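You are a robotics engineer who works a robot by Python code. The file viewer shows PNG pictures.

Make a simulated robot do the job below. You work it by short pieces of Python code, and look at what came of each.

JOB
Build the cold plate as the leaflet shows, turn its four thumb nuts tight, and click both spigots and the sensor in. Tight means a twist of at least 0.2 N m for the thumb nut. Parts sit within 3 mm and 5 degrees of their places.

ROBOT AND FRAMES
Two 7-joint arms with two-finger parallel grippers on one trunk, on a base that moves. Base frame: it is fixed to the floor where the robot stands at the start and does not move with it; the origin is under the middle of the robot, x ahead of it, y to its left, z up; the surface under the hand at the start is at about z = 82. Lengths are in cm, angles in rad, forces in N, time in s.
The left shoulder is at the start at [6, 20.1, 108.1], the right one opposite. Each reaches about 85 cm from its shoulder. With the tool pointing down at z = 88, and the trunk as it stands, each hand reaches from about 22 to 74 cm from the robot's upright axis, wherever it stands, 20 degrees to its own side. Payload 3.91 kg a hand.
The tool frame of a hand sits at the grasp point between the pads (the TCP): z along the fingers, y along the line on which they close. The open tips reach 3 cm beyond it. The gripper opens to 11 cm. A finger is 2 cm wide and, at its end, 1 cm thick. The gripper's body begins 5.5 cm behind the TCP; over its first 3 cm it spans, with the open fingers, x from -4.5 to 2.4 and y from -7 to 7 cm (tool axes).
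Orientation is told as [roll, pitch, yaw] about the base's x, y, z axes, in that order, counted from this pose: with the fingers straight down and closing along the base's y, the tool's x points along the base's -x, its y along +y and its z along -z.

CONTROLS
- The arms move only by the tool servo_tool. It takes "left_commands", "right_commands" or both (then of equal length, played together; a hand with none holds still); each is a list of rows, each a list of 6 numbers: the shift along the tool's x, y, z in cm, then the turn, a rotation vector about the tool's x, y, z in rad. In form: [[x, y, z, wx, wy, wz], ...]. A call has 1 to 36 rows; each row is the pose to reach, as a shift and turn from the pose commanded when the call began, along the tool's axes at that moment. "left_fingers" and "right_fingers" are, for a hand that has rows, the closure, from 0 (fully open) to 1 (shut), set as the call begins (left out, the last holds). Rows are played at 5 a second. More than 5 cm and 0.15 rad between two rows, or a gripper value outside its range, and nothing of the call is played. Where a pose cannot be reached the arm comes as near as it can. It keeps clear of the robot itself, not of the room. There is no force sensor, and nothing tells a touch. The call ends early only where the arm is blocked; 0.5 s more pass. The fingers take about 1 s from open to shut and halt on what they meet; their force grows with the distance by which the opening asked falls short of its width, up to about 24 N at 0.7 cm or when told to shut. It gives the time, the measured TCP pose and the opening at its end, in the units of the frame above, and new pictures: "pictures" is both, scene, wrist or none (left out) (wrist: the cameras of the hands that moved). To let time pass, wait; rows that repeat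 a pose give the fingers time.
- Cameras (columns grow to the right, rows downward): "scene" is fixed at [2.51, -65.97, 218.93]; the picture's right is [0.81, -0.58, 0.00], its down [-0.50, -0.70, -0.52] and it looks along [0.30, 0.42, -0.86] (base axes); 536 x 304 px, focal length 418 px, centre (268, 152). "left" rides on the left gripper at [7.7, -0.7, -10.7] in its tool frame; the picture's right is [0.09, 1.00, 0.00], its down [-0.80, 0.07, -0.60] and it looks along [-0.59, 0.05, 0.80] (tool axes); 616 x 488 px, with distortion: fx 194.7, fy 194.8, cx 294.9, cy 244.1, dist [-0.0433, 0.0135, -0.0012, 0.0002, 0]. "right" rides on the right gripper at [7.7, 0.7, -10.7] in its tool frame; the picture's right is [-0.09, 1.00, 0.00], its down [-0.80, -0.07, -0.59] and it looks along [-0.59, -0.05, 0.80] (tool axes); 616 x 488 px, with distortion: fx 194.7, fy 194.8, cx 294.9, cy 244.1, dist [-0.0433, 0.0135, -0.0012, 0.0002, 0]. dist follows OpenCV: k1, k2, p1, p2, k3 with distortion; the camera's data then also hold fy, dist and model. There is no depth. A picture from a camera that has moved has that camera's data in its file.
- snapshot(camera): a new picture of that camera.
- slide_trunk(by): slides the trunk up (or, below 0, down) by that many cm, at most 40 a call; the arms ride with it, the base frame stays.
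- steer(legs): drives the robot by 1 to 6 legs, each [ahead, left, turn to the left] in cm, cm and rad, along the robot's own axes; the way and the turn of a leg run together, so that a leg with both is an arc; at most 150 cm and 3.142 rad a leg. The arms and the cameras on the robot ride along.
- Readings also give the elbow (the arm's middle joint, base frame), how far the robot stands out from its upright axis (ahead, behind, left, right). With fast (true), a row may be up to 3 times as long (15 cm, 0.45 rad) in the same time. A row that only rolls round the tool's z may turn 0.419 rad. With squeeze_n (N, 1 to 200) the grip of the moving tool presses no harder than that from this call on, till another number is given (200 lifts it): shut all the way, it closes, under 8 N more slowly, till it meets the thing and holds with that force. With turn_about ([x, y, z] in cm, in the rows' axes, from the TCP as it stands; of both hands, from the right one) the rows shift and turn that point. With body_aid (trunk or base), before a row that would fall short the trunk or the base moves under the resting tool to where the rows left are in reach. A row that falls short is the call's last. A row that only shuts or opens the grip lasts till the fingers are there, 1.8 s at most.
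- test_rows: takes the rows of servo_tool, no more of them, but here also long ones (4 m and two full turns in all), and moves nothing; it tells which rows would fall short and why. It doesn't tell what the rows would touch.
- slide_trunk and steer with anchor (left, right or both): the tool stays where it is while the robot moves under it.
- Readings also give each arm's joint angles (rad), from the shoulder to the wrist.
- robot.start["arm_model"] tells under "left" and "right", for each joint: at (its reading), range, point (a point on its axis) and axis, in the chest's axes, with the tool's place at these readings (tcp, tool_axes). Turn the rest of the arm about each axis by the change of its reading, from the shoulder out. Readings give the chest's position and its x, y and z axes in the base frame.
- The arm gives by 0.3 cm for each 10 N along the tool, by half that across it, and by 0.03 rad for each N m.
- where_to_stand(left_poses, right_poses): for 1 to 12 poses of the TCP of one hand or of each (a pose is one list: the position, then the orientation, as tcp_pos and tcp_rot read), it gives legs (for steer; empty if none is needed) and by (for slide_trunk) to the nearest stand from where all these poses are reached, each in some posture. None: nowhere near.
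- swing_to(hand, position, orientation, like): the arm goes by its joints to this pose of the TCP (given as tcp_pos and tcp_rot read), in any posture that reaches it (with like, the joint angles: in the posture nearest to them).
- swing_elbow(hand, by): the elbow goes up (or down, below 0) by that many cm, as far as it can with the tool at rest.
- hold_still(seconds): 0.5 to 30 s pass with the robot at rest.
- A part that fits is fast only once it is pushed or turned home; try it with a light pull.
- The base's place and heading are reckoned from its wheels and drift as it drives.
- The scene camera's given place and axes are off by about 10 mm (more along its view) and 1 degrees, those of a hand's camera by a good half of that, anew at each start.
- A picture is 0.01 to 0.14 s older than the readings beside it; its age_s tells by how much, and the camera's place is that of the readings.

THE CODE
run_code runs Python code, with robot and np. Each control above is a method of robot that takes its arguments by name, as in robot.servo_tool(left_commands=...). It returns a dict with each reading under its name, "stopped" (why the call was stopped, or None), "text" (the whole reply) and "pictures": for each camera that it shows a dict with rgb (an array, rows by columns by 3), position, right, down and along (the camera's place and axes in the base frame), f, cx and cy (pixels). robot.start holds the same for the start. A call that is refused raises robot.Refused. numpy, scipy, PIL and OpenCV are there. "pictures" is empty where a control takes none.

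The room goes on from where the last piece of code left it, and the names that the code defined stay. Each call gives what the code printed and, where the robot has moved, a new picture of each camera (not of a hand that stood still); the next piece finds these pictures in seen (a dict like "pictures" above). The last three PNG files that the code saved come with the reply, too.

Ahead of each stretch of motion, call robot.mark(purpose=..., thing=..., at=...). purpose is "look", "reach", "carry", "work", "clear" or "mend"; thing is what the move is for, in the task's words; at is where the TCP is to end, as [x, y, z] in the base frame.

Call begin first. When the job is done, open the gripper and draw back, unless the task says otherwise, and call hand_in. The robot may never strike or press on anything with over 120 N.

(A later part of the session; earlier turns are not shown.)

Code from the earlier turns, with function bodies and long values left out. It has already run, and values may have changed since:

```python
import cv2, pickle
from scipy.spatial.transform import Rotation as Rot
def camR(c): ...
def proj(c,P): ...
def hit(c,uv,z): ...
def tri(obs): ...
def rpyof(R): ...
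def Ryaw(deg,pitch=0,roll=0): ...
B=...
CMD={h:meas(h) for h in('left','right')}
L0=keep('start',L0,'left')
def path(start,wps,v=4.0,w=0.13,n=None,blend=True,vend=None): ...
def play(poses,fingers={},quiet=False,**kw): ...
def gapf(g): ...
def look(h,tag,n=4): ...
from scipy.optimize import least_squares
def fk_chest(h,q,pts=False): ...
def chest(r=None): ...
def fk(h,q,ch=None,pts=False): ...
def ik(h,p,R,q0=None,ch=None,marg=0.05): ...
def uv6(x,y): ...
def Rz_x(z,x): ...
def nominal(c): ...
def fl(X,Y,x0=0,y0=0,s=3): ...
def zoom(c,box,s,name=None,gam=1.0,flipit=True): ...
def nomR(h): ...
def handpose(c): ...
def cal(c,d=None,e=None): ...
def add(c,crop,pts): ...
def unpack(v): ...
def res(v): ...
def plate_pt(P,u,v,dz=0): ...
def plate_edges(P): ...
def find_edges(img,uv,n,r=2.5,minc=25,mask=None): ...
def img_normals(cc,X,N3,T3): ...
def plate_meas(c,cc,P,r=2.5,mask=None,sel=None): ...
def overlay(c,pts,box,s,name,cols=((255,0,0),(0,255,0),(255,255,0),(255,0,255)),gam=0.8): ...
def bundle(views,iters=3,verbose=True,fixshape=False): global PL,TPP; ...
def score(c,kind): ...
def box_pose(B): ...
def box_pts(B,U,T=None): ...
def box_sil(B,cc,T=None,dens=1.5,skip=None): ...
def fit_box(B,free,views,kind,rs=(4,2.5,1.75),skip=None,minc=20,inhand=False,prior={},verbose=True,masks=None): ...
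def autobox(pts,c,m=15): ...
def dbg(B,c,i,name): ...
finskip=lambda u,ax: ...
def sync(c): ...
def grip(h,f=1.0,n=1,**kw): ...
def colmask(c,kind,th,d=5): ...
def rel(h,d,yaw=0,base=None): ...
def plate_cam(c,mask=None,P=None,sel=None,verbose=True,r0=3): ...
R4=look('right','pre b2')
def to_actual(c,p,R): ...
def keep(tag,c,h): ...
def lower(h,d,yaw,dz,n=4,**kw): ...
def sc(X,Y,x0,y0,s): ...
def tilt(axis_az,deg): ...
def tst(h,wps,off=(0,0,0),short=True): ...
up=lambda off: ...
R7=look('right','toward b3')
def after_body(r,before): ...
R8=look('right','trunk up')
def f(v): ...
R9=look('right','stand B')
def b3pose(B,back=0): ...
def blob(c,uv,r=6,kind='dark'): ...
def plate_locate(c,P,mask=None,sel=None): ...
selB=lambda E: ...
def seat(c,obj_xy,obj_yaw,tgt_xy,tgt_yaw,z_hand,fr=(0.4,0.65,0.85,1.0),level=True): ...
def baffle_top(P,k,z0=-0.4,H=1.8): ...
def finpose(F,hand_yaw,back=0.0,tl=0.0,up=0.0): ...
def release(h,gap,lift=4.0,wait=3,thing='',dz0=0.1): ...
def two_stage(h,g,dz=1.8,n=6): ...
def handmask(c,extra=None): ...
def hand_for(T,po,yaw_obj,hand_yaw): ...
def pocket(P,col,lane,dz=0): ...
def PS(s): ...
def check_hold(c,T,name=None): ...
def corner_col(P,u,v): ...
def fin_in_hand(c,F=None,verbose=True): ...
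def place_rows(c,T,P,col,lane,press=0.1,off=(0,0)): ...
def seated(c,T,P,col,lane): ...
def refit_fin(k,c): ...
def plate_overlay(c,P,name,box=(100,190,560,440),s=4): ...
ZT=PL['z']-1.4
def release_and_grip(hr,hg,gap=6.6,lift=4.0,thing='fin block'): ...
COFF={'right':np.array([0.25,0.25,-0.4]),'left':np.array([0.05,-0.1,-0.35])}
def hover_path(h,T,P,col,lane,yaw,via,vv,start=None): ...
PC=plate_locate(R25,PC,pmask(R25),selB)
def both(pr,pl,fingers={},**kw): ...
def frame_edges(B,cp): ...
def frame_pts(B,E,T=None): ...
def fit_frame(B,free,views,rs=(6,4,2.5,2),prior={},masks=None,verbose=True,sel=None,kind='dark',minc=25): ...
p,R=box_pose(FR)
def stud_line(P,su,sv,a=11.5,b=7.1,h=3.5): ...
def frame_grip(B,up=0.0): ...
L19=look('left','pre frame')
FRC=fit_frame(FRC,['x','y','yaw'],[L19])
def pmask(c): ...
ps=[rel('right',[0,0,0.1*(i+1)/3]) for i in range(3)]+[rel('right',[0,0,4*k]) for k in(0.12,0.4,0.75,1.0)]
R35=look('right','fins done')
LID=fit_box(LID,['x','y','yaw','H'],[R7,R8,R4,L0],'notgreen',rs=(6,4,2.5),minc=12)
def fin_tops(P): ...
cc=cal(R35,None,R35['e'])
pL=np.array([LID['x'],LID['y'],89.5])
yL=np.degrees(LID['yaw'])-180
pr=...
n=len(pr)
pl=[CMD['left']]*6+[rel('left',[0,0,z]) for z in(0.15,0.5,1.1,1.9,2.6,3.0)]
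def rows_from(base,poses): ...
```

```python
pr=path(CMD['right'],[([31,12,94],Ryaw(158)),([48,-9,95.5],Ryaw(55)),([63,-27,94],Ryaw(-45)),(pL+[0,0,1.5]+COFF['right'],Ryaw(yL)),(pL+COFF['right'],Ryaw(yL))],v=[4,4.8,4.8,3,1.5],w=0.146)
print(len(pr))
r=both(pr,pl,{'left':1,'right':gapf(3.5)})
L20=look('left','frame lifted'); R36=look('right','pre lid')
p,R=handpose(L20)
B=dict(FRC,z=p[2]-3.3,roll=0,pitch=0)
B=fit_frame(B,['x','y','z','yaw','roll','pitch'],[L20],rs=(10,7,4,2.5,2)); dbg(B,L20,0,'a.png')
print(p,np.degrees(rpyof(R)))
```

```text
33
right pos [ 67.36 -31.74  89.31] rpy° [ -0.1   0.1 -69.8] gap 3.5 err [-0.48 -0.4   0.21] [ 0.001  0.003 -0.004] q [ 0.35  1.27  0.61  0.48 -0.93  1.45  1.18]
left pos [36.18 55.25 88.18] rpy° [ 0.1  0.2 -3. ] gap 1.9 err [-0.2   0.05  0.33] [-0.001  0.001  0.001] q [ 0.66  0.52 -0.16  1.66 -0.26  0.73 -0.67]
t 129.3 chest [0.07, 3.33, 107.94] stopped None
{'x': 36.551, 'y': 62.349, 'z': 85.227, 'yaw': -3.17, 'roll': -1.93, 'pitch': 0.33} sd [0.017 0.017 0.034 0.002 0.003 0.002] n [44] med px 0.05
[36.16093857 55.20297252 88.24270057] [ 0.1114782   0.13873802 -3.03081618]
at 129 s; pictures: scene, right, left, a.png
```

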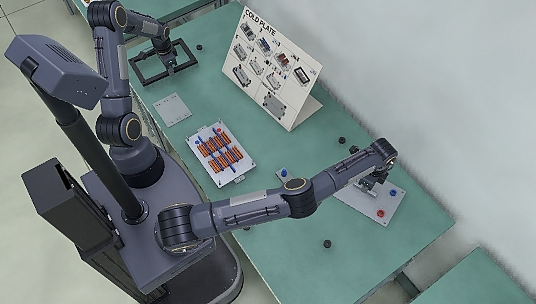

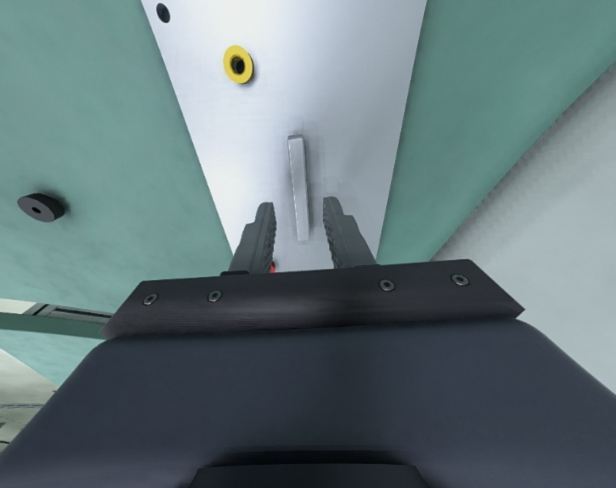

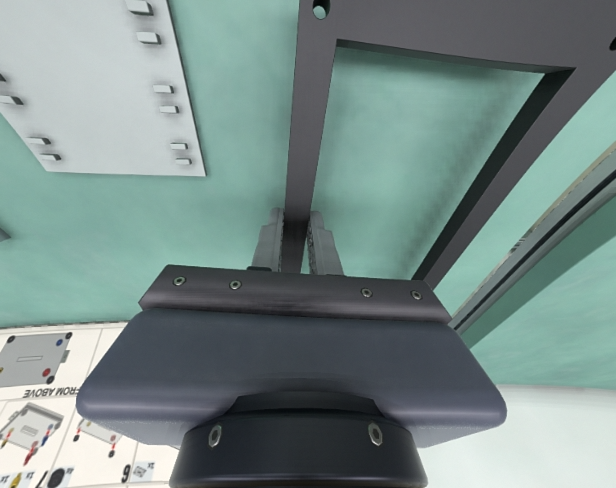

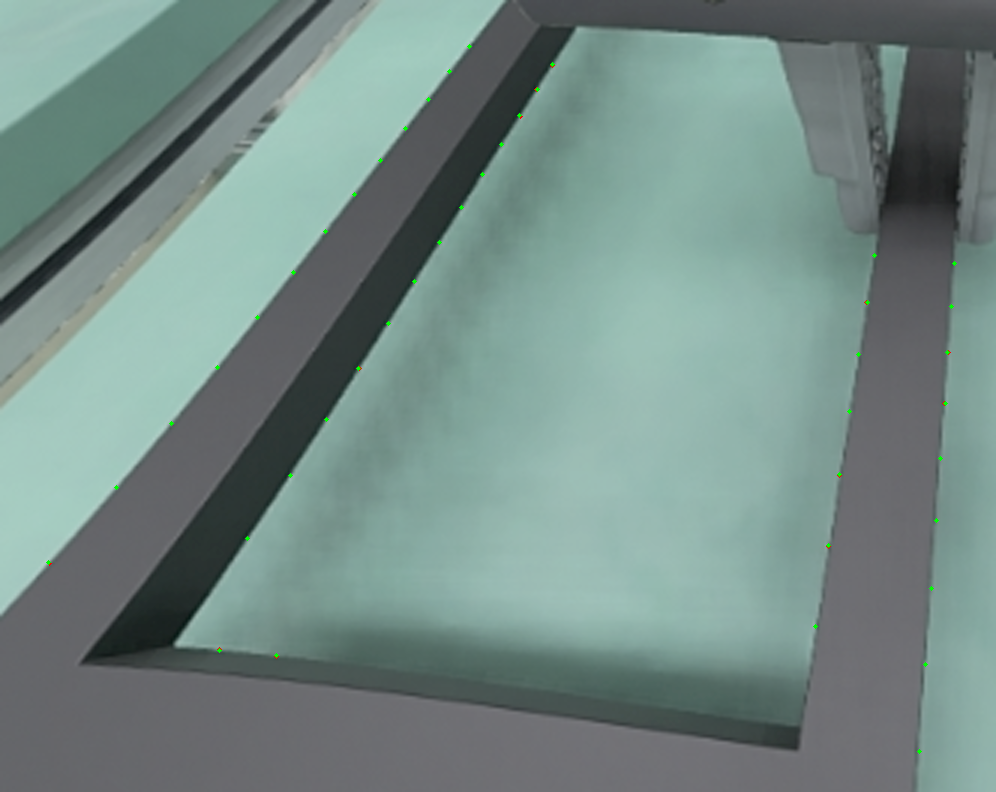

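```python
def ring_pts(B,kind):
    """samples in the part's own axes: point, normal (dark to bright), tangent"""
    pass
def frame_samples(B,cp,holes=True):
    X=[];N=[];T=[]
    for inner in(0,1):
        h=np.array([B['L']/2,B['W']/2])-inner*np.array([B['barL'],B['bar']])
        for ax in(0,1):
            o=1-ax
            for s in(1,-1):
                d=(cp[o]*s-h[o])*(1-2*inner)   # >0: wall is seen
                for t in np.linspace(-.9,.9,20 if ax==0 else 13):
                    x=np.zeros(3);x[ax]=t*h[ax];x[o]=s*h[o]; n=np.zeros(3);n[o]=s*(1-2*inner); tn=np.eye(3)[ax]
                    X+= [x+[0,0,B['H']],x]; N+=[n,n]; T+=[tn,tn]
    for sx in(1,-1):
        for sy in(1,-1):
            for a in np.arange(12)*np.pi/6:
                n=np.array([np.cos(a),np.sin(a),0]); X.append(np.array([sx*11.5,sy*7.1,B['H']])+B['hr']*n); N.append(n); T.append(np.array([-n[1],n[0],0]))
    return np.array(X),np.array(N),np.array(T)
def frame_use(B,cp):
    X,N,T=frame_samples(B,cp); n=len(X)-48; d=((cp-X)*N).sum(1); top=X[:,2]>0.5
    pol=np.zeros(len(X)); wall=d*B['H']/np.maximum(cp[2],1)   # apparent width of the wall, cm
    pol[:n]=np.where(top[:n],np.where(wall[:n]<-0.01,1,np.where(wall[:n]>0.22,-1,0)),np.where(wall[:n]>0.22,1,0))
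    pol[n:]=1
    return pol
def fit_frame2(B,free,views,rs=(3,2,1.5),prior={},masks=None,verbose=True,minc=20,use=None):
    B=dict(B);B0=dict(B); ccs=[cal(c,None,c.get('e')) for c in views]
    def W(b):
        p,R=box_pose(b); X,N,T=frame_samples(b,None); return p+X@R.T,N@R.T,T@R.T
    for r in rs:
        ms=[]; X,N,T=W(B); p,R=box_pose(B)
        for j,(c,cc) in enumerate(zip(views,ccs)):
            pol=frame_use(B,R.T@(cc['position']-p))
            if use is not None: pol=pol*use(*frame_samples(B,None)[:2])
            i=np.where(pol!=0)[0]; uv,n=img_normals(cc,X[i],N[i]*pol[i,None],T[i]); m=handmask(c)
            if masks: m=m&masks[j]
            M,ok=find_edges(c['rgb'].astype(float).mean(2),uv,n,r,minc,m); ms.append((i[ok],M[ok],n[ok]))
        def f(x):
            b=dict(B,**dict(zip(free,x))); X=W(b)[0]
            return np.concatenate([(((proj(cc,X[i])-M)*n).sum(1)-0.15)/0.3 for cc,(i,M,n) in zip(ccs,ms)]+[[(b[k]-B0[k])/prior.get(k,2.0) for k in free]])
        s=least_squares(f,[B[k] for k in free],loss='cauchy',f_scale=max(1,r-1)); B.update(zip(free,map(float,s.x)))
    sd=np.sqrt(np.diag(np.linalg.inv(s.jac.T@s.jac)))
    if verbose: print({k:(round(float(np.degrees(B[k])),2) if k in('yaw','roll','pitch') else round(B[k],3)) for k in free},'sd',np.round(sd,3),'n',[len(m[0]) for m in ms],'med px %.2f'%(0.3*np.median(abs(s.fun))))
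    X=W(B)[0]; B['_dbg']=[(proj(cc,X[i]),M) for cc,(i,M,n) in zip(ccs,ms)]
    return B
F2=dict(FRC,barL=1.9,bar=1.9,hr=0.39,H=1.4,roll=0,pitch=0,z=ZT)
F2=fit_frame2(F2,['x','y','z','yaw','H','bar','barL','hr','roll','pitch'],[L19],prior=dict(roll=0.003,pitch=0.003,z=0.2)); dbg(F2,L19,0,'a.png')
F3=fit_frame2(dict(F2,z=F2['z']+3.05,roll=0,x=F2['x']+0.03,y=F2['y']-0.1),['x','y','z','yaw','roll','pitch'],[L20],rs=(6,4,3,2,1.5)); dbg(F3,L20,0,'b.png')
p,R=handpose(L20); po,Ro=box_pose(F3); TF=(R.T@(po-p),R.T@Ro); print(TF[0],np.degrees(Rot.from_matrix(TF[1]@np.diag([-1,1,-1])).as_rotvec()))
```

```text
Traceback (most recent call last):
  File "code65", line 47, in <module>
    F2=fit_frame2(F2,['x','y','z','yaw','H','bar','barL','hr','roll','pitch'],[L19],prior=dict(roll=0.003,pitch=0.003,z=0.2)); dbg(F2,L19,0,'a.png')
  File "code65", line 31, in fit_frame2
    ms=[]; X,N,T=W(B); p,R=box_pose(B)
                 ~^^^
  File "code65", line 29, in W
    p,R=box_pose(b); X,N,T=frame_samples(b,None); return p+X@R.T,N@R.T,T@R.T
                           ~~~~~~~~~~~~~^^^^^^^^
  File "code65", line 11, in frame_samples
    d=(cp[o]*s-h[o])*(1-2*inner)   # >0: wall is seen
       ~~^^^
TypeError: 'NoneType' object is not subscriptable
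at 129 s; pictures: none, as the robot has not moved
```

```python
_fs=frame_samples
def frame_samples(B,cp=None): return _fs(B,np.zeros(3))
F2=dict(FRC,barL=1.9,bar=1.9,hr=0.39,H=1.4,roll=0,pitch=0,z=ZT)
F2=fit_frame2(F2,['x','y','z','yaw','H','bar','barL','hr','roll','pitch'],[L19],prior=dict(roll=0.003,pitch=0.003,z=0.2)); dbg(F2,L19,0,'a.png')
F3=fit_frame2(dict(F2,z=F2['z']+3.05,roll=0,x=F2['x']+0.03,y=F2['y']-0.1),['x','y','z','yaw','roll','pitch'],[L20],rs=(6,4,3,2,1.5)); dbg(F3,L20,0,'b.png')
p,R=handpose(L20); po,Ro=box_pose(F3); TF=(R.T@(po-p),R.T@Ro); print(TF[0],np.degrees(Rot.from_matrix(TF[1]@np.diag([-1,1,-1])).as_rotvec()))
```

```text
{'x': 36.522, 'y': 62.499, 'z': 81.89, 'yaw': -3.21, 'H': 1.363, 'bar': 1.939, 'barL': 1.687, 'hr': 0.392, 'roll': -0.16, 'pitch': 0.07} sd [8.00e-03 1.00e-02 3.40e-02 1.00e-03 1.50e-02 9.00e-03 1.49e+00 5.00e-03
 3.00e-03 1.00e-03] n [120] med px 0.11
{'x': 36.697, 'y': 62.382, 'z': 85.058, 'yaw': -3.02, 'roll': -0.19, 'pitch': 0.42} sd [0.01  0.017 0.045 0.001 0.005 0.002] n [70] med px 0.08
[-0.1630519   7.19091559  3.19820161] [ 0.30343988  0.27713809 -0.01408436]
at 129 s; pictures: a.png, b.png
```

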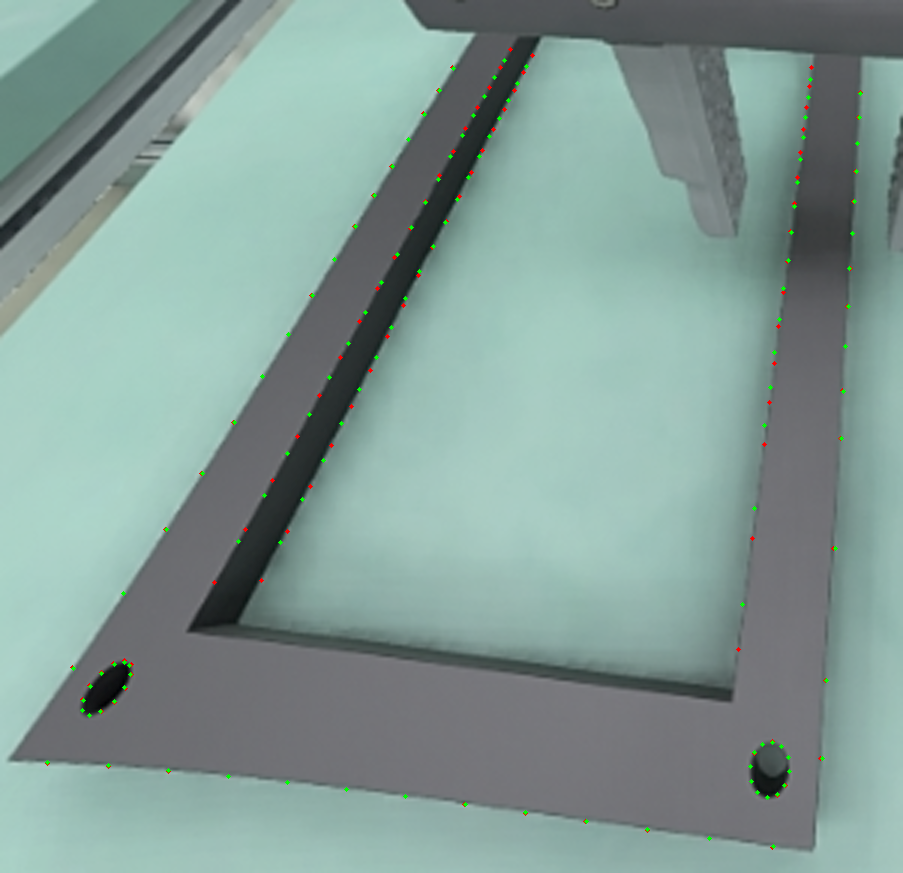

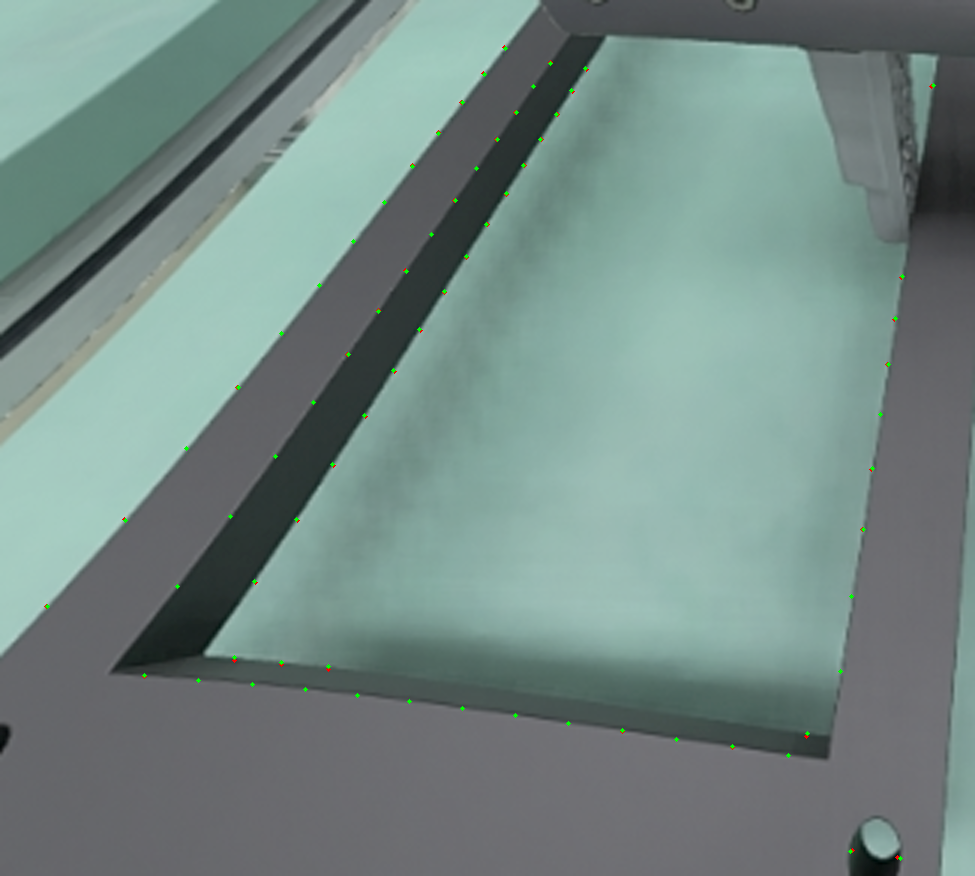

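```python
F2['barL']=F2['bar']
cc=cal(L19); p,R=box_pose(F2); b,s=autobox(F2['_dbg'][0],L19)
for uv in((190,631),(733,701)): print('inner corner',np.round(R.T@(hit(cc,fl(*uv,b[0],b[1],s),F2['z']+F2['H'])-p),3))
F3=fit_frame2(dict(F2,z=85.0,x=36.5,y=62.38),['x','y','z','yaw','roll','pitch'],[L20],rs=(6,4,3,2,1.5),prior=dict(pitch=0.004))
p,R=handpose(L20); po,Ro=box_pose(F3); TF=(R.T@(po-p),R.T@Ro); print(TF[0],np.degrees(Rot.from_matrix(TF[1]@np.diag([-1,1,-1])).as_rotvec()))
X=frame_samples(F3)[0]; overlay(L20,[proj(cal(L20),po+X@Ro.T)],(0,380,340,488),5,'a.png',gam=0.6)
```

```text
inner corner [-10.579   6.066   1.368]
inner corner [-10.587  -6.197   1.334]
{'x': 36.441, 'y': 62.403, 'z': 85.04, 'yaw': -3.06, 'roll': -0.05, 'pitch': 0.35} sd [0.01  0.017 0.044 0.001 0.005 0.001] n [70] med px 0.10
[0.09278997 7.19871683 3.21647238] [0.16590274 0.21599622 0.02483065]
at 129 s; pictures: a.png
```

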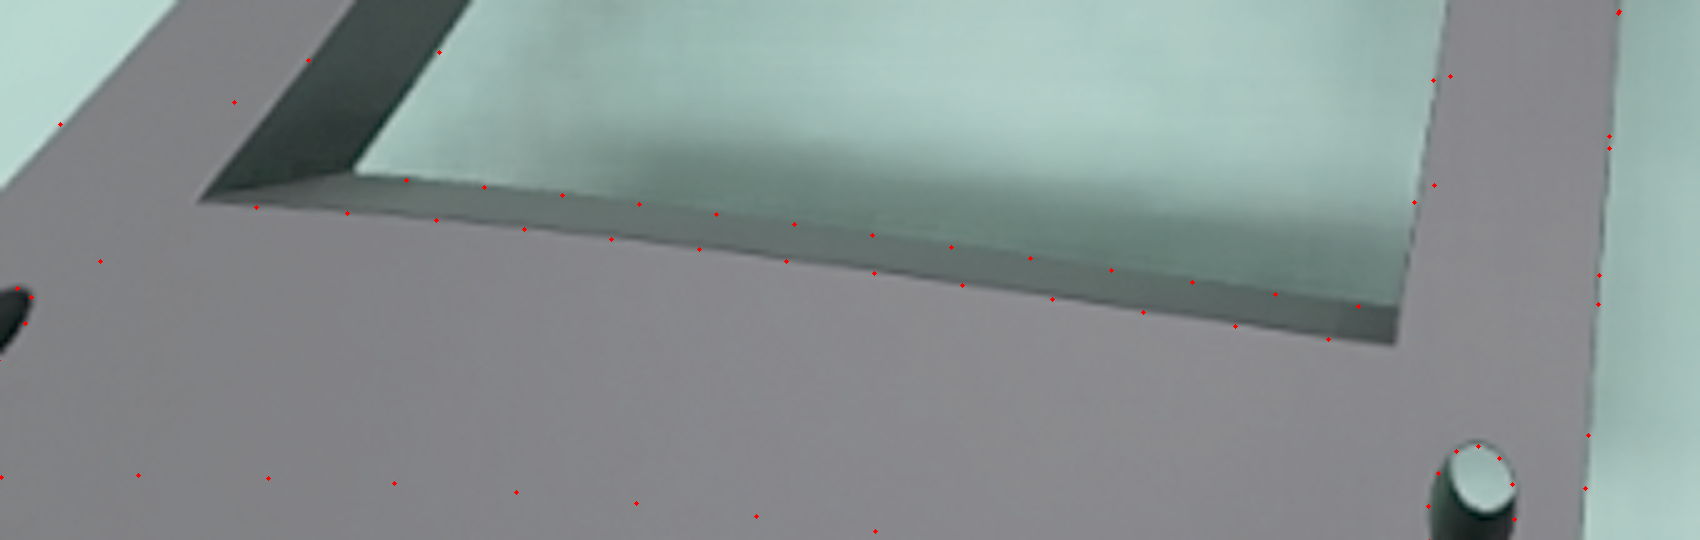

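```python
TF=(np.array([0.06,7.19,3.21]),TF[1])
pt,Rt=hand_for(TF,plate_pt(PC,0,0,3.5+0.5),np.pi/2+PC['yaw'],-90); pt=pt+[0.1,-0.05,-0.35]
print(pt,np.degrees(rpyof(Rt)))
g,Rg=CMD['left']
pl=path(CMD['left'],[([36.3,53,91.7],Ryaw(-6)),([35,38,92],Ryaw(-45)),([30,20,92],Ryaw(-84)),(pt+[0,0,1.5],Rt),(pt,Rt)],v=[2.5,3.5,3.5,2.5,0.9],w=0.12)
t=robot.test_rows(left_commands=rows_from(CMD['left'],pl+[rel('left',[0,0,-4.2],0,pl[-1])]))['text']; print(len(pl),t); assert t.startswith('every')
robot.mark(purpose='carry',thing='frame onto the studs',at=(pt-[0,0,3.8]).tolist())
r=play({'left':pl})
L21=look('left','frame hover',6)
cc=cal(L21); p,R=handpose(L21); X=frame_samples(F3)[0]; Xw=p+(TF[0]+X@TF[1].T)@R.T
E=plate_edges(PC)
overlay(L21,[proj(cc,plate_pt(PC,E[:,0],E[:,1])),proj(cc,Xw)],(0,190,420,488),4,'a.png',gam=0.8)
```

```text
[26.34063092 11.13900193 90.03864013] [  0.16585672  -0.21603186 -89.85702894]
21 every row is in reach
left pos [26.23 11.08 90.46] rpy° [  0.   -0.3 -89.5] gap 1.9 err [-0.11 -0.06  0.42] [-0.002  0.003  0.006] q [-0.33  0.55  0.25  2.4  -0.85  0.57 -0.2 ]
t 133.9 chest [0.09, 3.09, 108.14] stopped None
at 134 s; pictures: scene, left, a.png
```

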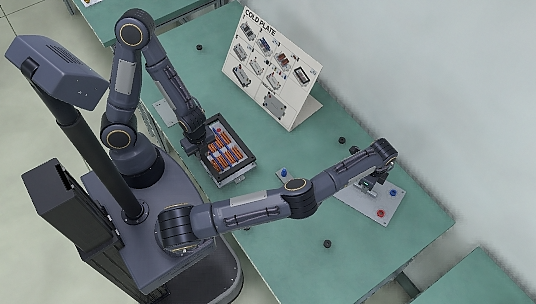

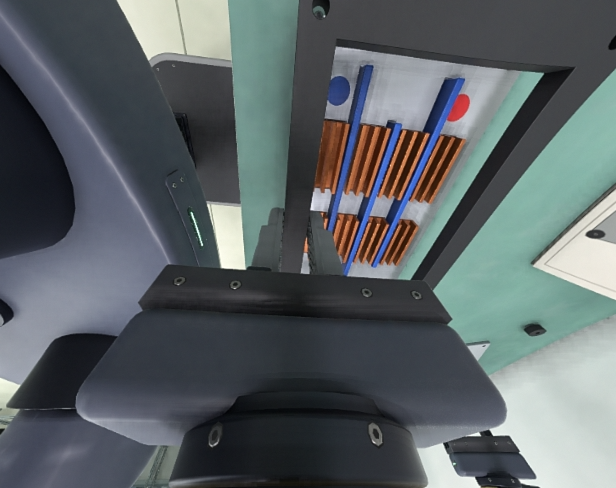

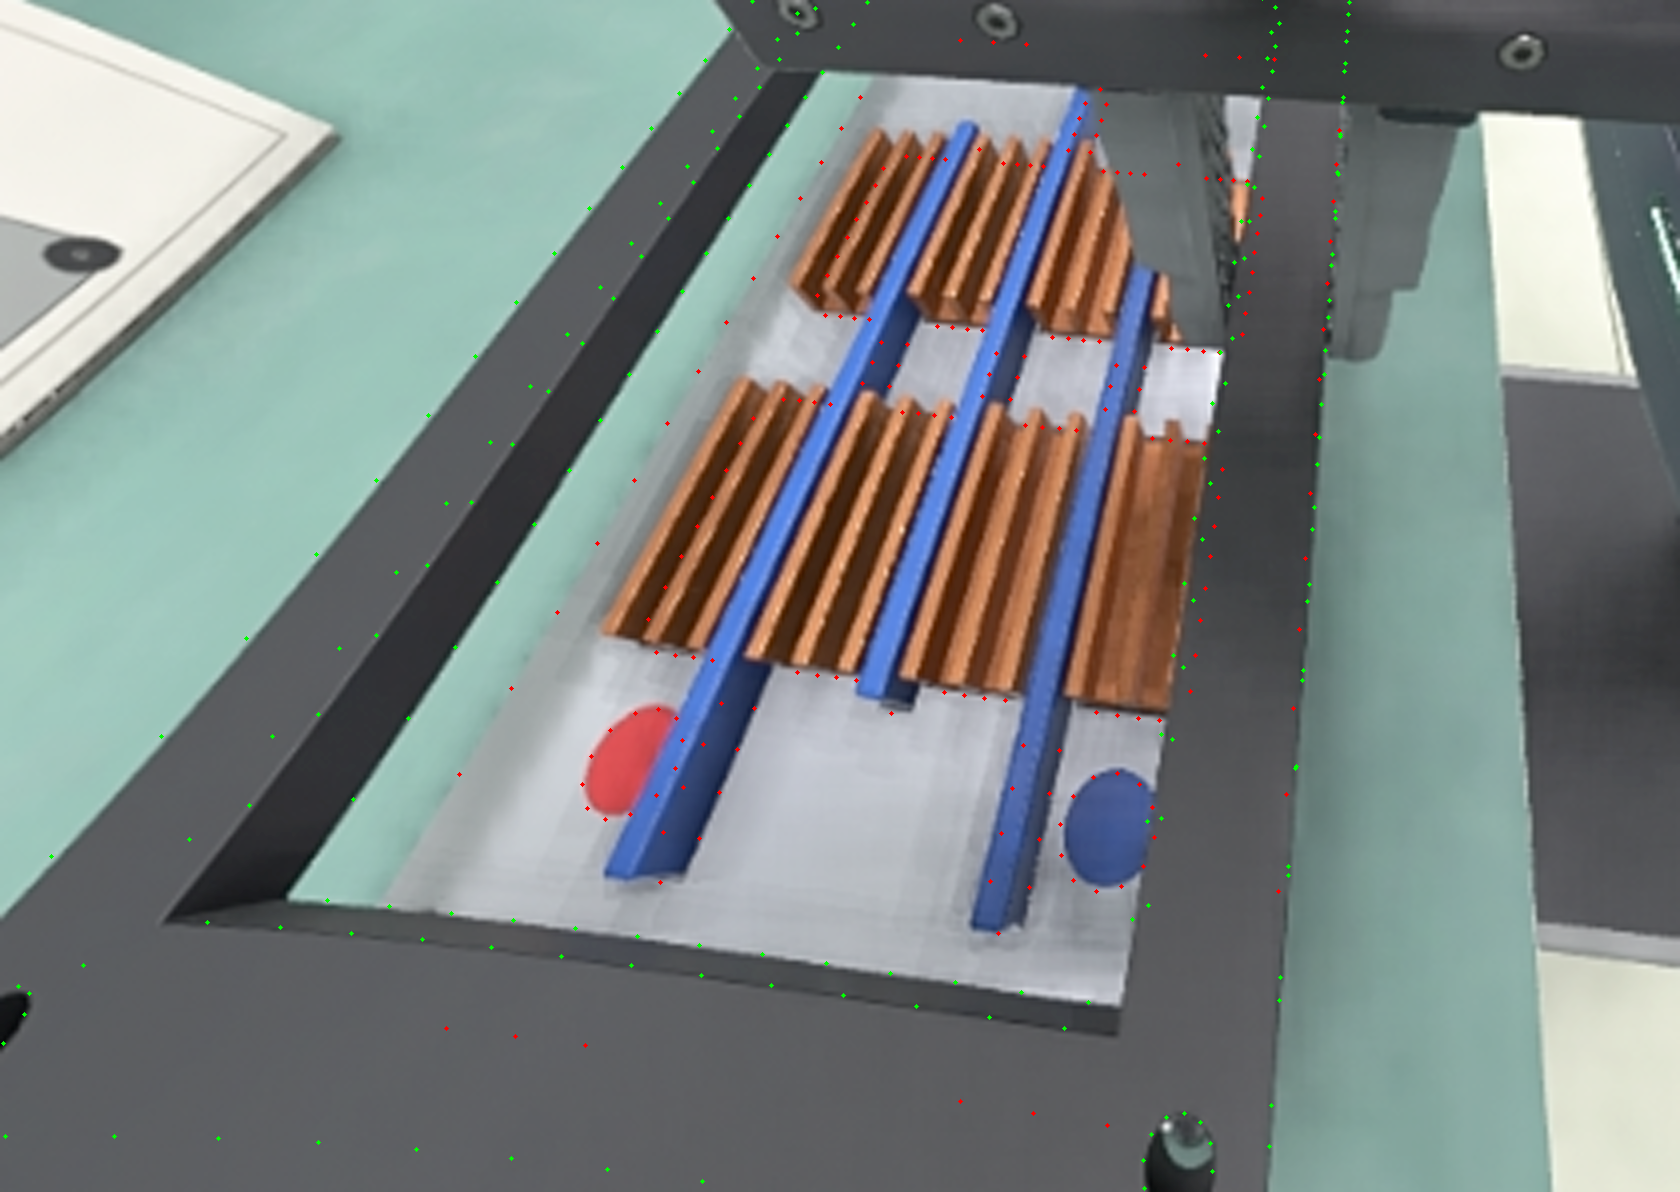

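```python
def cam_fit(c,groups,rs=(4,2.5,1.75),sp=0.12,sr=0.002):
    """groups: (X,N,T,img,minc,mask,sigma); the image value rises along N"""
    e=np.zeros(6)
    for r in rs:
        cc=cal(c,None,e); ms=[]
        for X,N,T,img,minc,mask,sg in groups:
            uv,n=img_normals(cc,X,N,T); M,ok=find_edges(img,uv,n,r,minc,mask); ms.append((X[ok],M[ok],n[ok],sg))
        def f(e):
            cc=cal(c,None,e); return np.concatenate([((proj(cc,X)-M)*n).sum(1)/sg for X,M,n,sg in ms]+[e/([sp]*3+[sr]*3)])
        s=least_squares(f,e,loss='soft_l1',x_scale='jac'); e=s.x
    c['e']=e; cc=cal(c,None,e); c0=cal(c); p,R=handpose(c); dR=camR(cc)@camR(c0).T
    c['hp']=(cc['position']+dR@(p-c0['position']),dR@R); c['dbg']=[proj(cc,np.concatenate([m[0] for m in ms])),np.concatenate([m[1] for m in ms])]
    print('n',[len(m[0]) for m in ms],'med',np.round(np.median(abs(s.fun)),2),'hand',np.round(c['hp'][0],3),np.round(np.degrees(rpyof(c['hp'][1])),2),'raw',np.round(p,2),np.round(np.degrees(rpyof(R)),2))
    return c['hp']
def plate_group(P,sel):
    E=plate_edges(P); E=E[sel(E)]; X=plate_pt(P,E[:,0],E[:,1]); N=plate_pt(P,E[:,0]+E[:,2],E[:,1]+E[:,3])-X; return X,N,np.cross([0,0,1],N)
def circle(c0,r,n=24,a0=0,a1=360):
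    a=np.radians(np.linspace(a0,a1,n,endpoint=False)); N=np.stack([np.cos(a),np.sin(a),0*a],1); return np.asarray(c0)+r*N,N,np.cross([0,0,1],N)
def frame_mask(c,T):
    p,R=handpose(c); cc=cal(c); m=np.ones((488,616),np.uint8)
    for (x0,x1,y0,y1) in((-12.55,12.55,-8.15,-6.1),(-12.55,12.55,6.1,8.15),(-12.55,-10.5,-8.15,8.15),(10.5,12.55,-8.15,8.15)):
        xs=np.linspace(x0,x1,9); ys=np.linspace(y0,y1,7)
        for i in range(8):
            for j in range(6):
                X=np.array([[x,y,z] for x in xs[i:i+2] for y in ys[j:j+2] for z in(0,1.4)]); q=proj(cc,p+(T[0]+X@T[1].T)@R.T)
                if np.abs(q).max()<3000: cv2.fillConvexPoly(m,cv2.convexHull(np.round(q).astype(np.int32)),0)
    return m
def frame_view_fit(c):
    a=c['rgb'].astype(float); lum=a.mean(2); m=handmask(c)&frame_mask(c,TF); mb=m&colmask(c,'blue',22,3)
    G=[(*circle(plate_pt(PC,PC['du'],1.5*PC['lp']),PC['dr']-0.015,24,-100,100),a[...,1],25,mb,0.3),
       (*circle(plate_pt(PC,PC['du'],-1.5*PC['lp']),PC['dr']-0.015,30),a[...,0],25,m,0.3),
       (*plate_group(PC,lambda E:(E[:,4]==2)&(E[:,1]>7)),a[...,0]-a[...,1],10,m,0.5),
       (*plate_group(dict(PC,pl=PC['pl']-0.02),lambda E:(E[:,4]==0)&(E[:,2]==1)),a[...,2],25,mb,0.5)]
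    return cam_fit(c,G)
hp=frame_view_fit(L21)
overlay(L21,L21['dbg'],(80,200,320,440),6,'a.png')
po=hp[0]+hp[1]@TF[0]; Ro=hp[1]@TF[1]; print('frame',po,np.degrees(Rot.from_matrix(Ro).as_euler('xyz')),'target',plate_pt(PC,0,0),np.degrees(PC['yaw'])-90)
cc=cal(L21,None,L21['e']); hole=[po+Ro@(np.array([-11.5,-7.1,z])+0.39*np.array([np.cos(a),np.sin(a),0])) for z in(0,1.4) for a in np.arange(24)*np.pi/12]
overlay(L21,[proj(cc,circle(plate_pt(PC,11.5,-7.1,3.5),0.24)[0]),proj(cc,np.array(hole))],(275,460,315,488),30,'b.png',gam=0.6)
```

```text
n [24, 21, 13, 21] med 0.43 hand [26.251 11.156 90.336] [ -0.12  -0.57 -89.54] raw [26.19 11.06 90.35] [-3.000e-02 -3.500e-01 -8.952e+01]
frame [33.43349986 11.24140475 87.10999262] [ -0.29046473  -0.35413092 -89.56956805] target [33.43975079 11.25494112 83.19926322] -89.88154696261697
at 134 s; pictures: a.png, b.png
```

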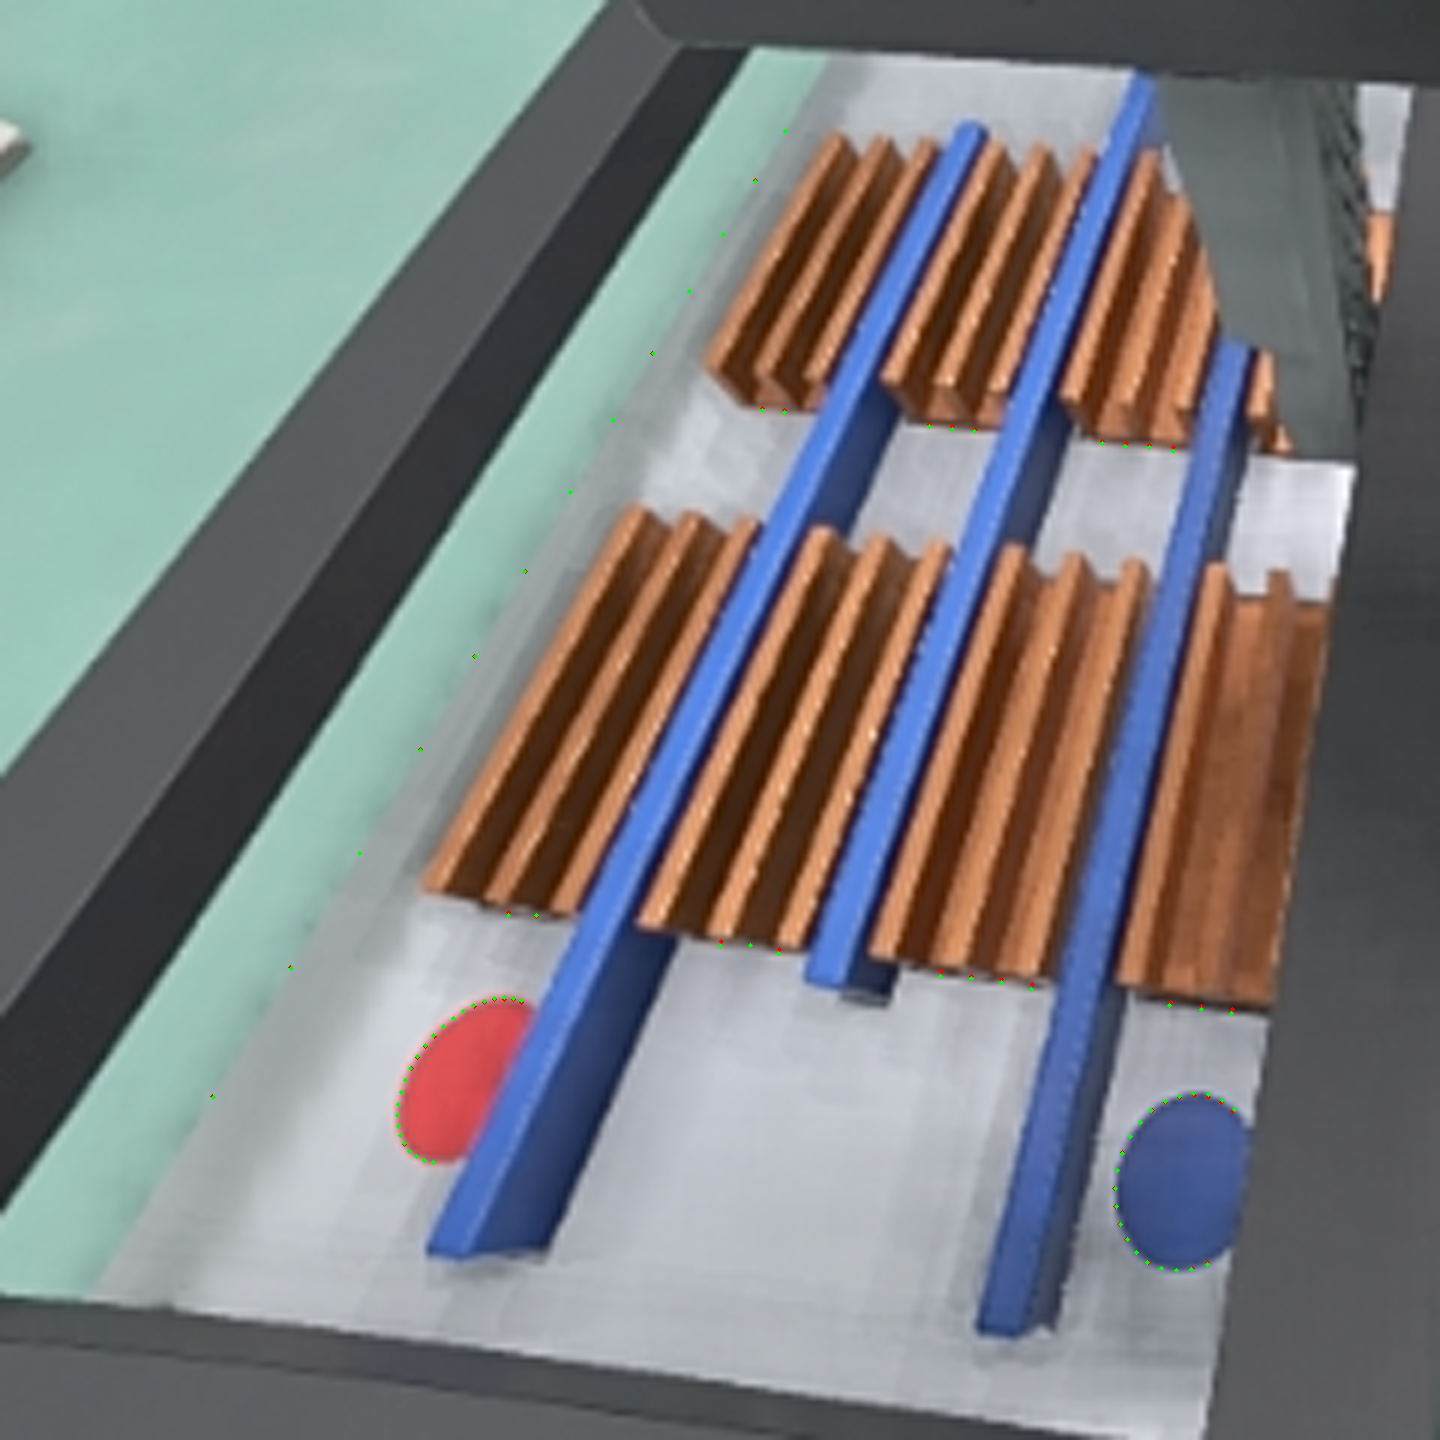

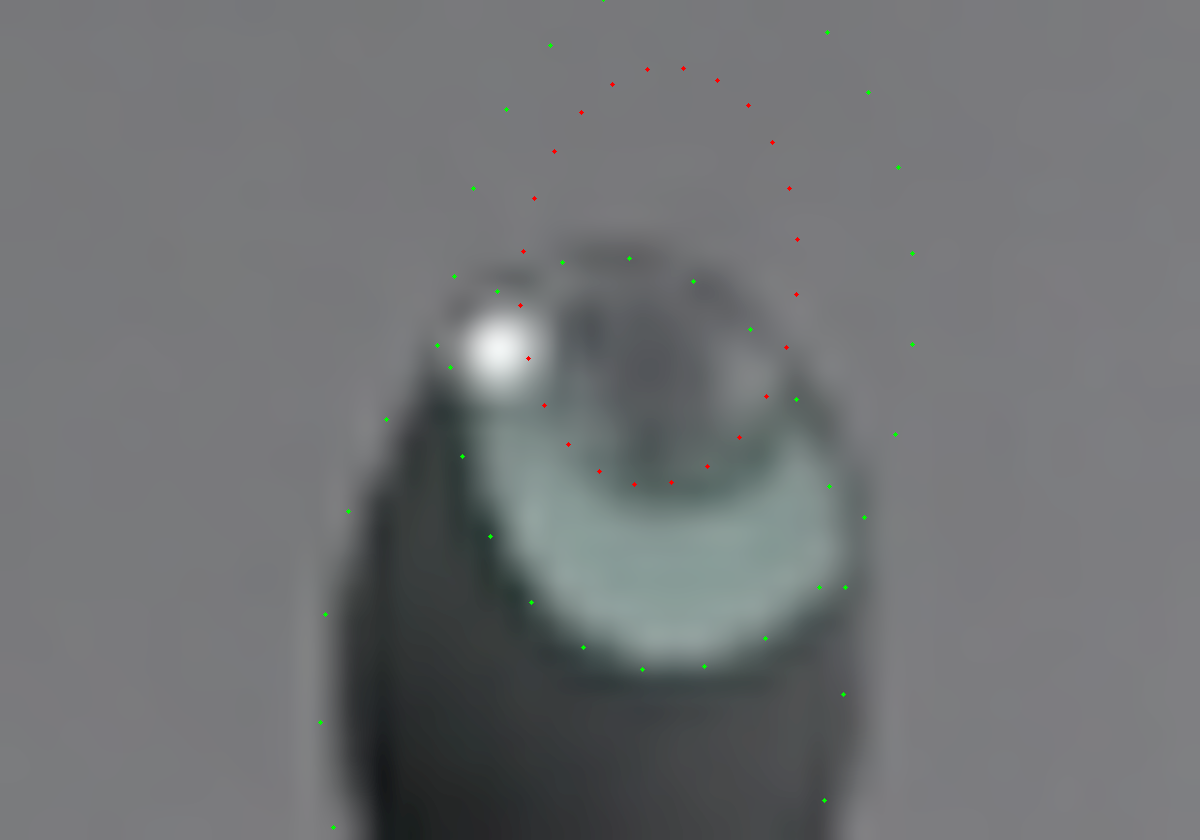

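```python
def frame_at(c,z): return to_actual(c,*hand_for(TF,plate_pt(PC,0,0,z),np.pi/2+PC['yaw'],-90))
r=play({'left':[frame_at(L21,z) for z in(3.85,3.7,3.45,3.1,2.7,2.4)]})
L22=look('left','frame started')
hp=frame_view_fit(L22); po=hp[0]+hp[1]@TF[0]; Ro=hp[1]@TF[1]; e=Rot.from_matrix(Ro).as_euler('xyz'); print(po,np.degrees(e))
B=fit_frame2(dict(F3,x=po[0],y=po[1],z=po[2],roll=e[0],pitch=e[1],yaw=e[2]),['x','y','z','yaw','roll','pitch'],[L22],rs=(3,2),prior=dict(z=0.1))
X=frame_samples(F3)[0]; overlay(L22,[proj(cal(L22,None,L22['e']),po+X@Ro.T)],(0,190,420,488),4,'a.png',gam=0.7)
```

```text
left pos [26.27 11.2  88.78] rpy° [  0.5  -0.1 -89.8] gap 1.9 err [-0.06  0.03  0.29] [-0.003 -0.001  0.006] q [-0.37  0.6   0.18  2.41 -0.95  0.51 -0.12]
t 136.1 chest [0.09, 3.08, 108.14] stopped None
n [23, 21, 12, 21] med 0.35 hand [26.281 11.313 88.737] [  0.48  -0.5  -90.  ] raw [26.28 11.16 88.82] [  0.53  -0.23 -89.93]
[33.49724786 11.34582447 85.58722469] [  0.31277969  -0.28680807 -90.02030759]
{'x': 33.522, 'y': 11.374, 'z': 85.495, 'yaw': -89.91, 'roll': 0.48, 'pitch': -0.25} sd [0.017 0.009 0.04  0.002 0.005 0.002] n [72] med px 0.13
at 136 s; pictures: scene, left, a.png
```

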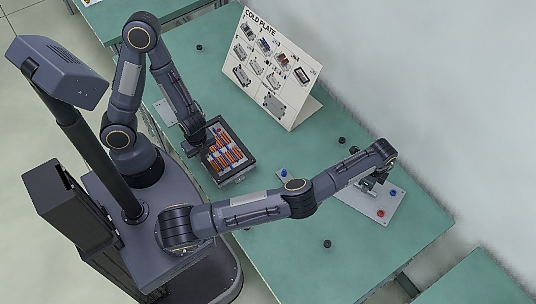

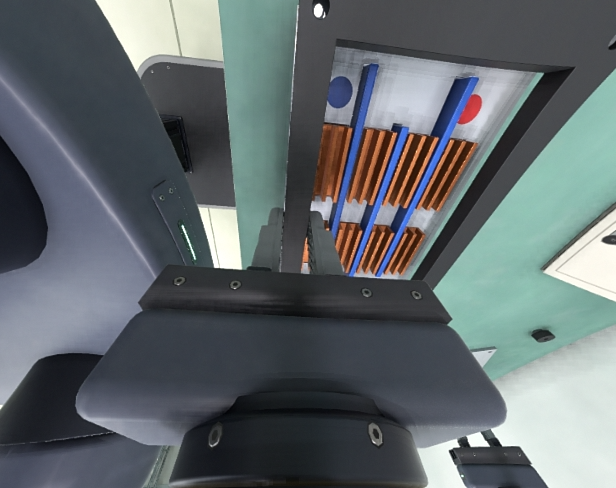

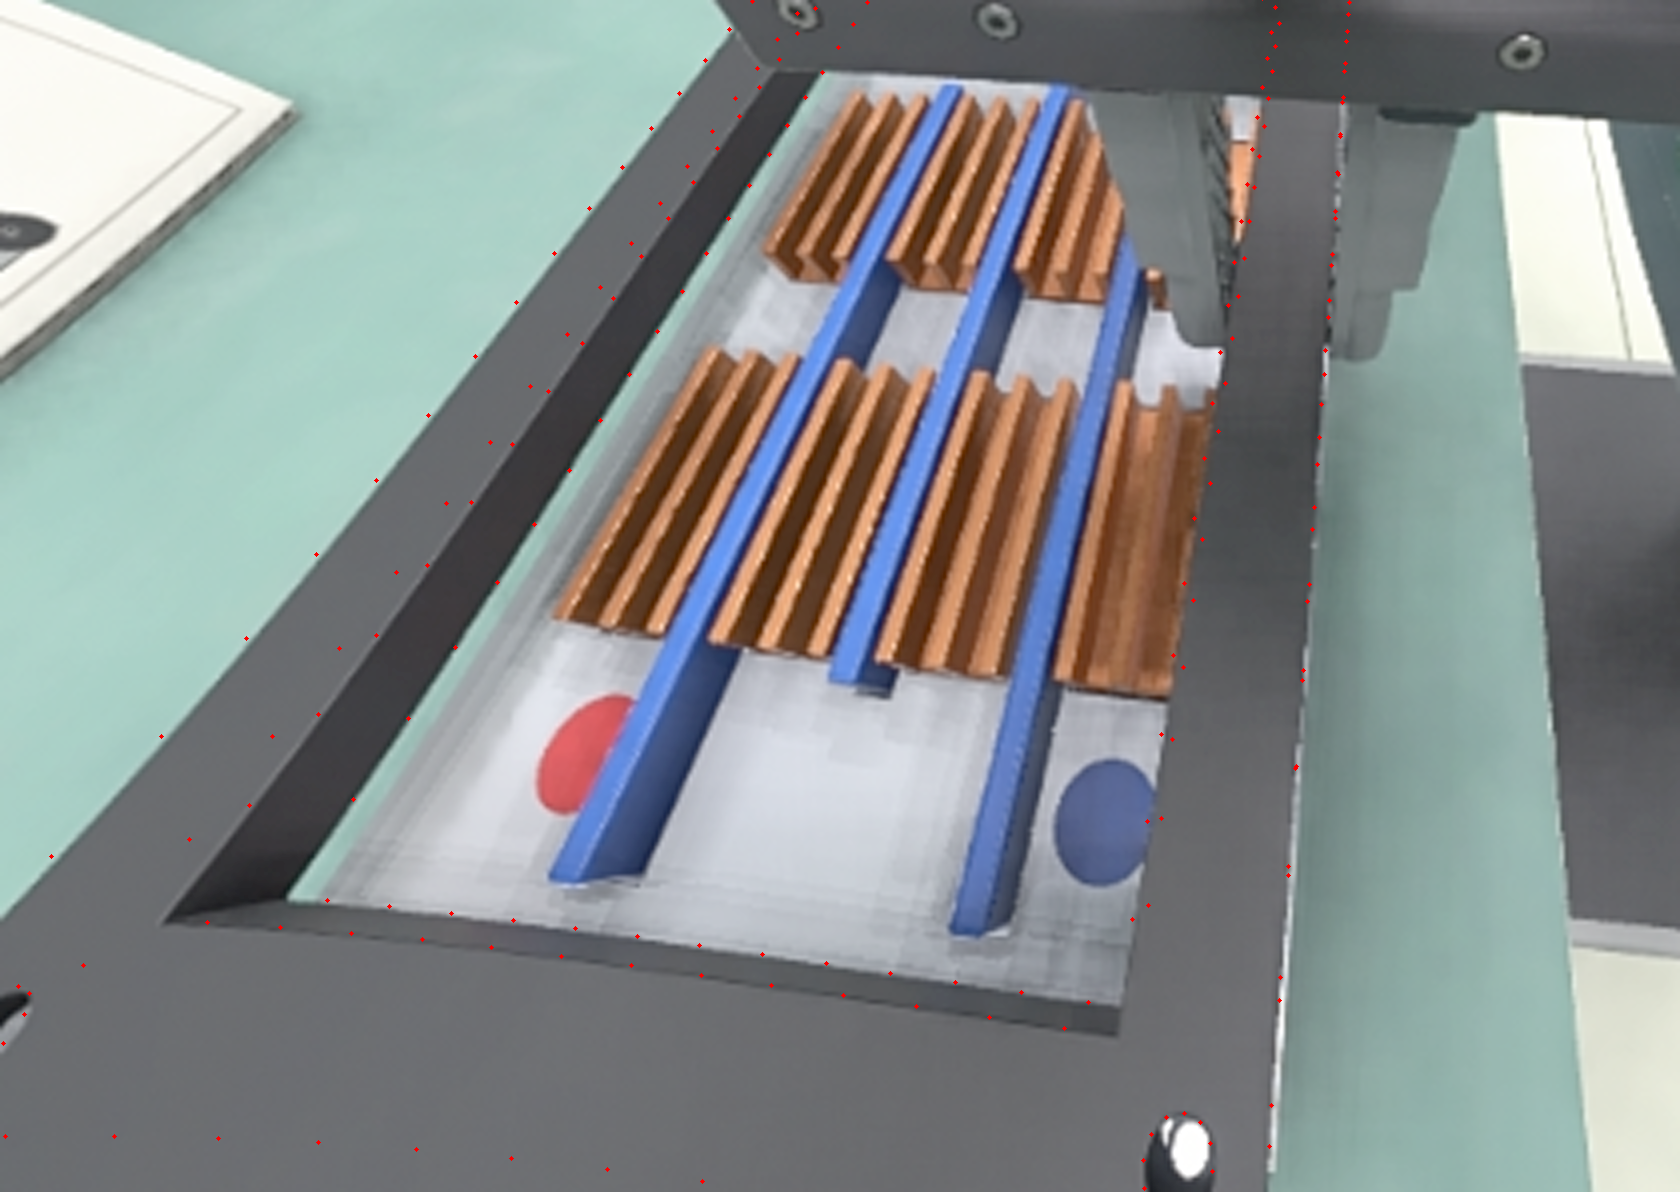

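```python
r=play({'left':[frame_at(L22,z) for z in(2.1,1.6,1.1,0.6,0.2,-0.03)]})
L23=look('left','frame down')
hp=frame_view_fit(L23); po=hp[0]+hp[1]@TF[0]; Ro=hp[1]@TF[1]; e=Rot.from_matrix(Ro).as_euler('xyz'); print(po,np.degrees(e))
B=fit_frame2(dict(F3,x=po[0],y=po[1],z=po[2],roll=e[0],pitch=e[1],yaw=e[2]),['x','y','z','yaw','roll','pitch'],[L23],rs=(3,2),prior=dict(z=0.1))
X=frame_samples(F3)[0]; overlay(L23,[proj(cal(L23,None,L23['e']),po+X@Ro.T)],(0,190,420,488),4,'a.png',gam=0.7)
```

```text
left pos [26.2  11.2  86.62] rpy° [  0.3   0.1 -90. ] gap 1.9 err [-0.09  0.15  0.51] [-0.005 -0.003  0.   ] q [-0.42  0.69  0.1   2.4  -1.07  0.43 -0.02]
t 137.8 chest [0.09, 3.09, 108.15] stopped None
n [20, 30, 0, 20] med 0.75 hand [26.252 11.234 86.464] [  0.21  -0.21 -90.07] raw [26.17 11.24 86.46] [  0.28   0.14 -89.94]
[33.45393686 11.27353556 83.27991022] [ 4.58636930e-02  5.93421392e-03 -9.00922991e+01]
{'x': 33.461, 'y': 11.283, 'z': 83.257, 'yaw': -89.8, 'roll': -0.26, 'pitch': -0.01} sd [0.02  0.01  0.044 0.001 0.005 0.002] n [70] med px 0.12
at 138 s; pictures: scene, left, a.png
```

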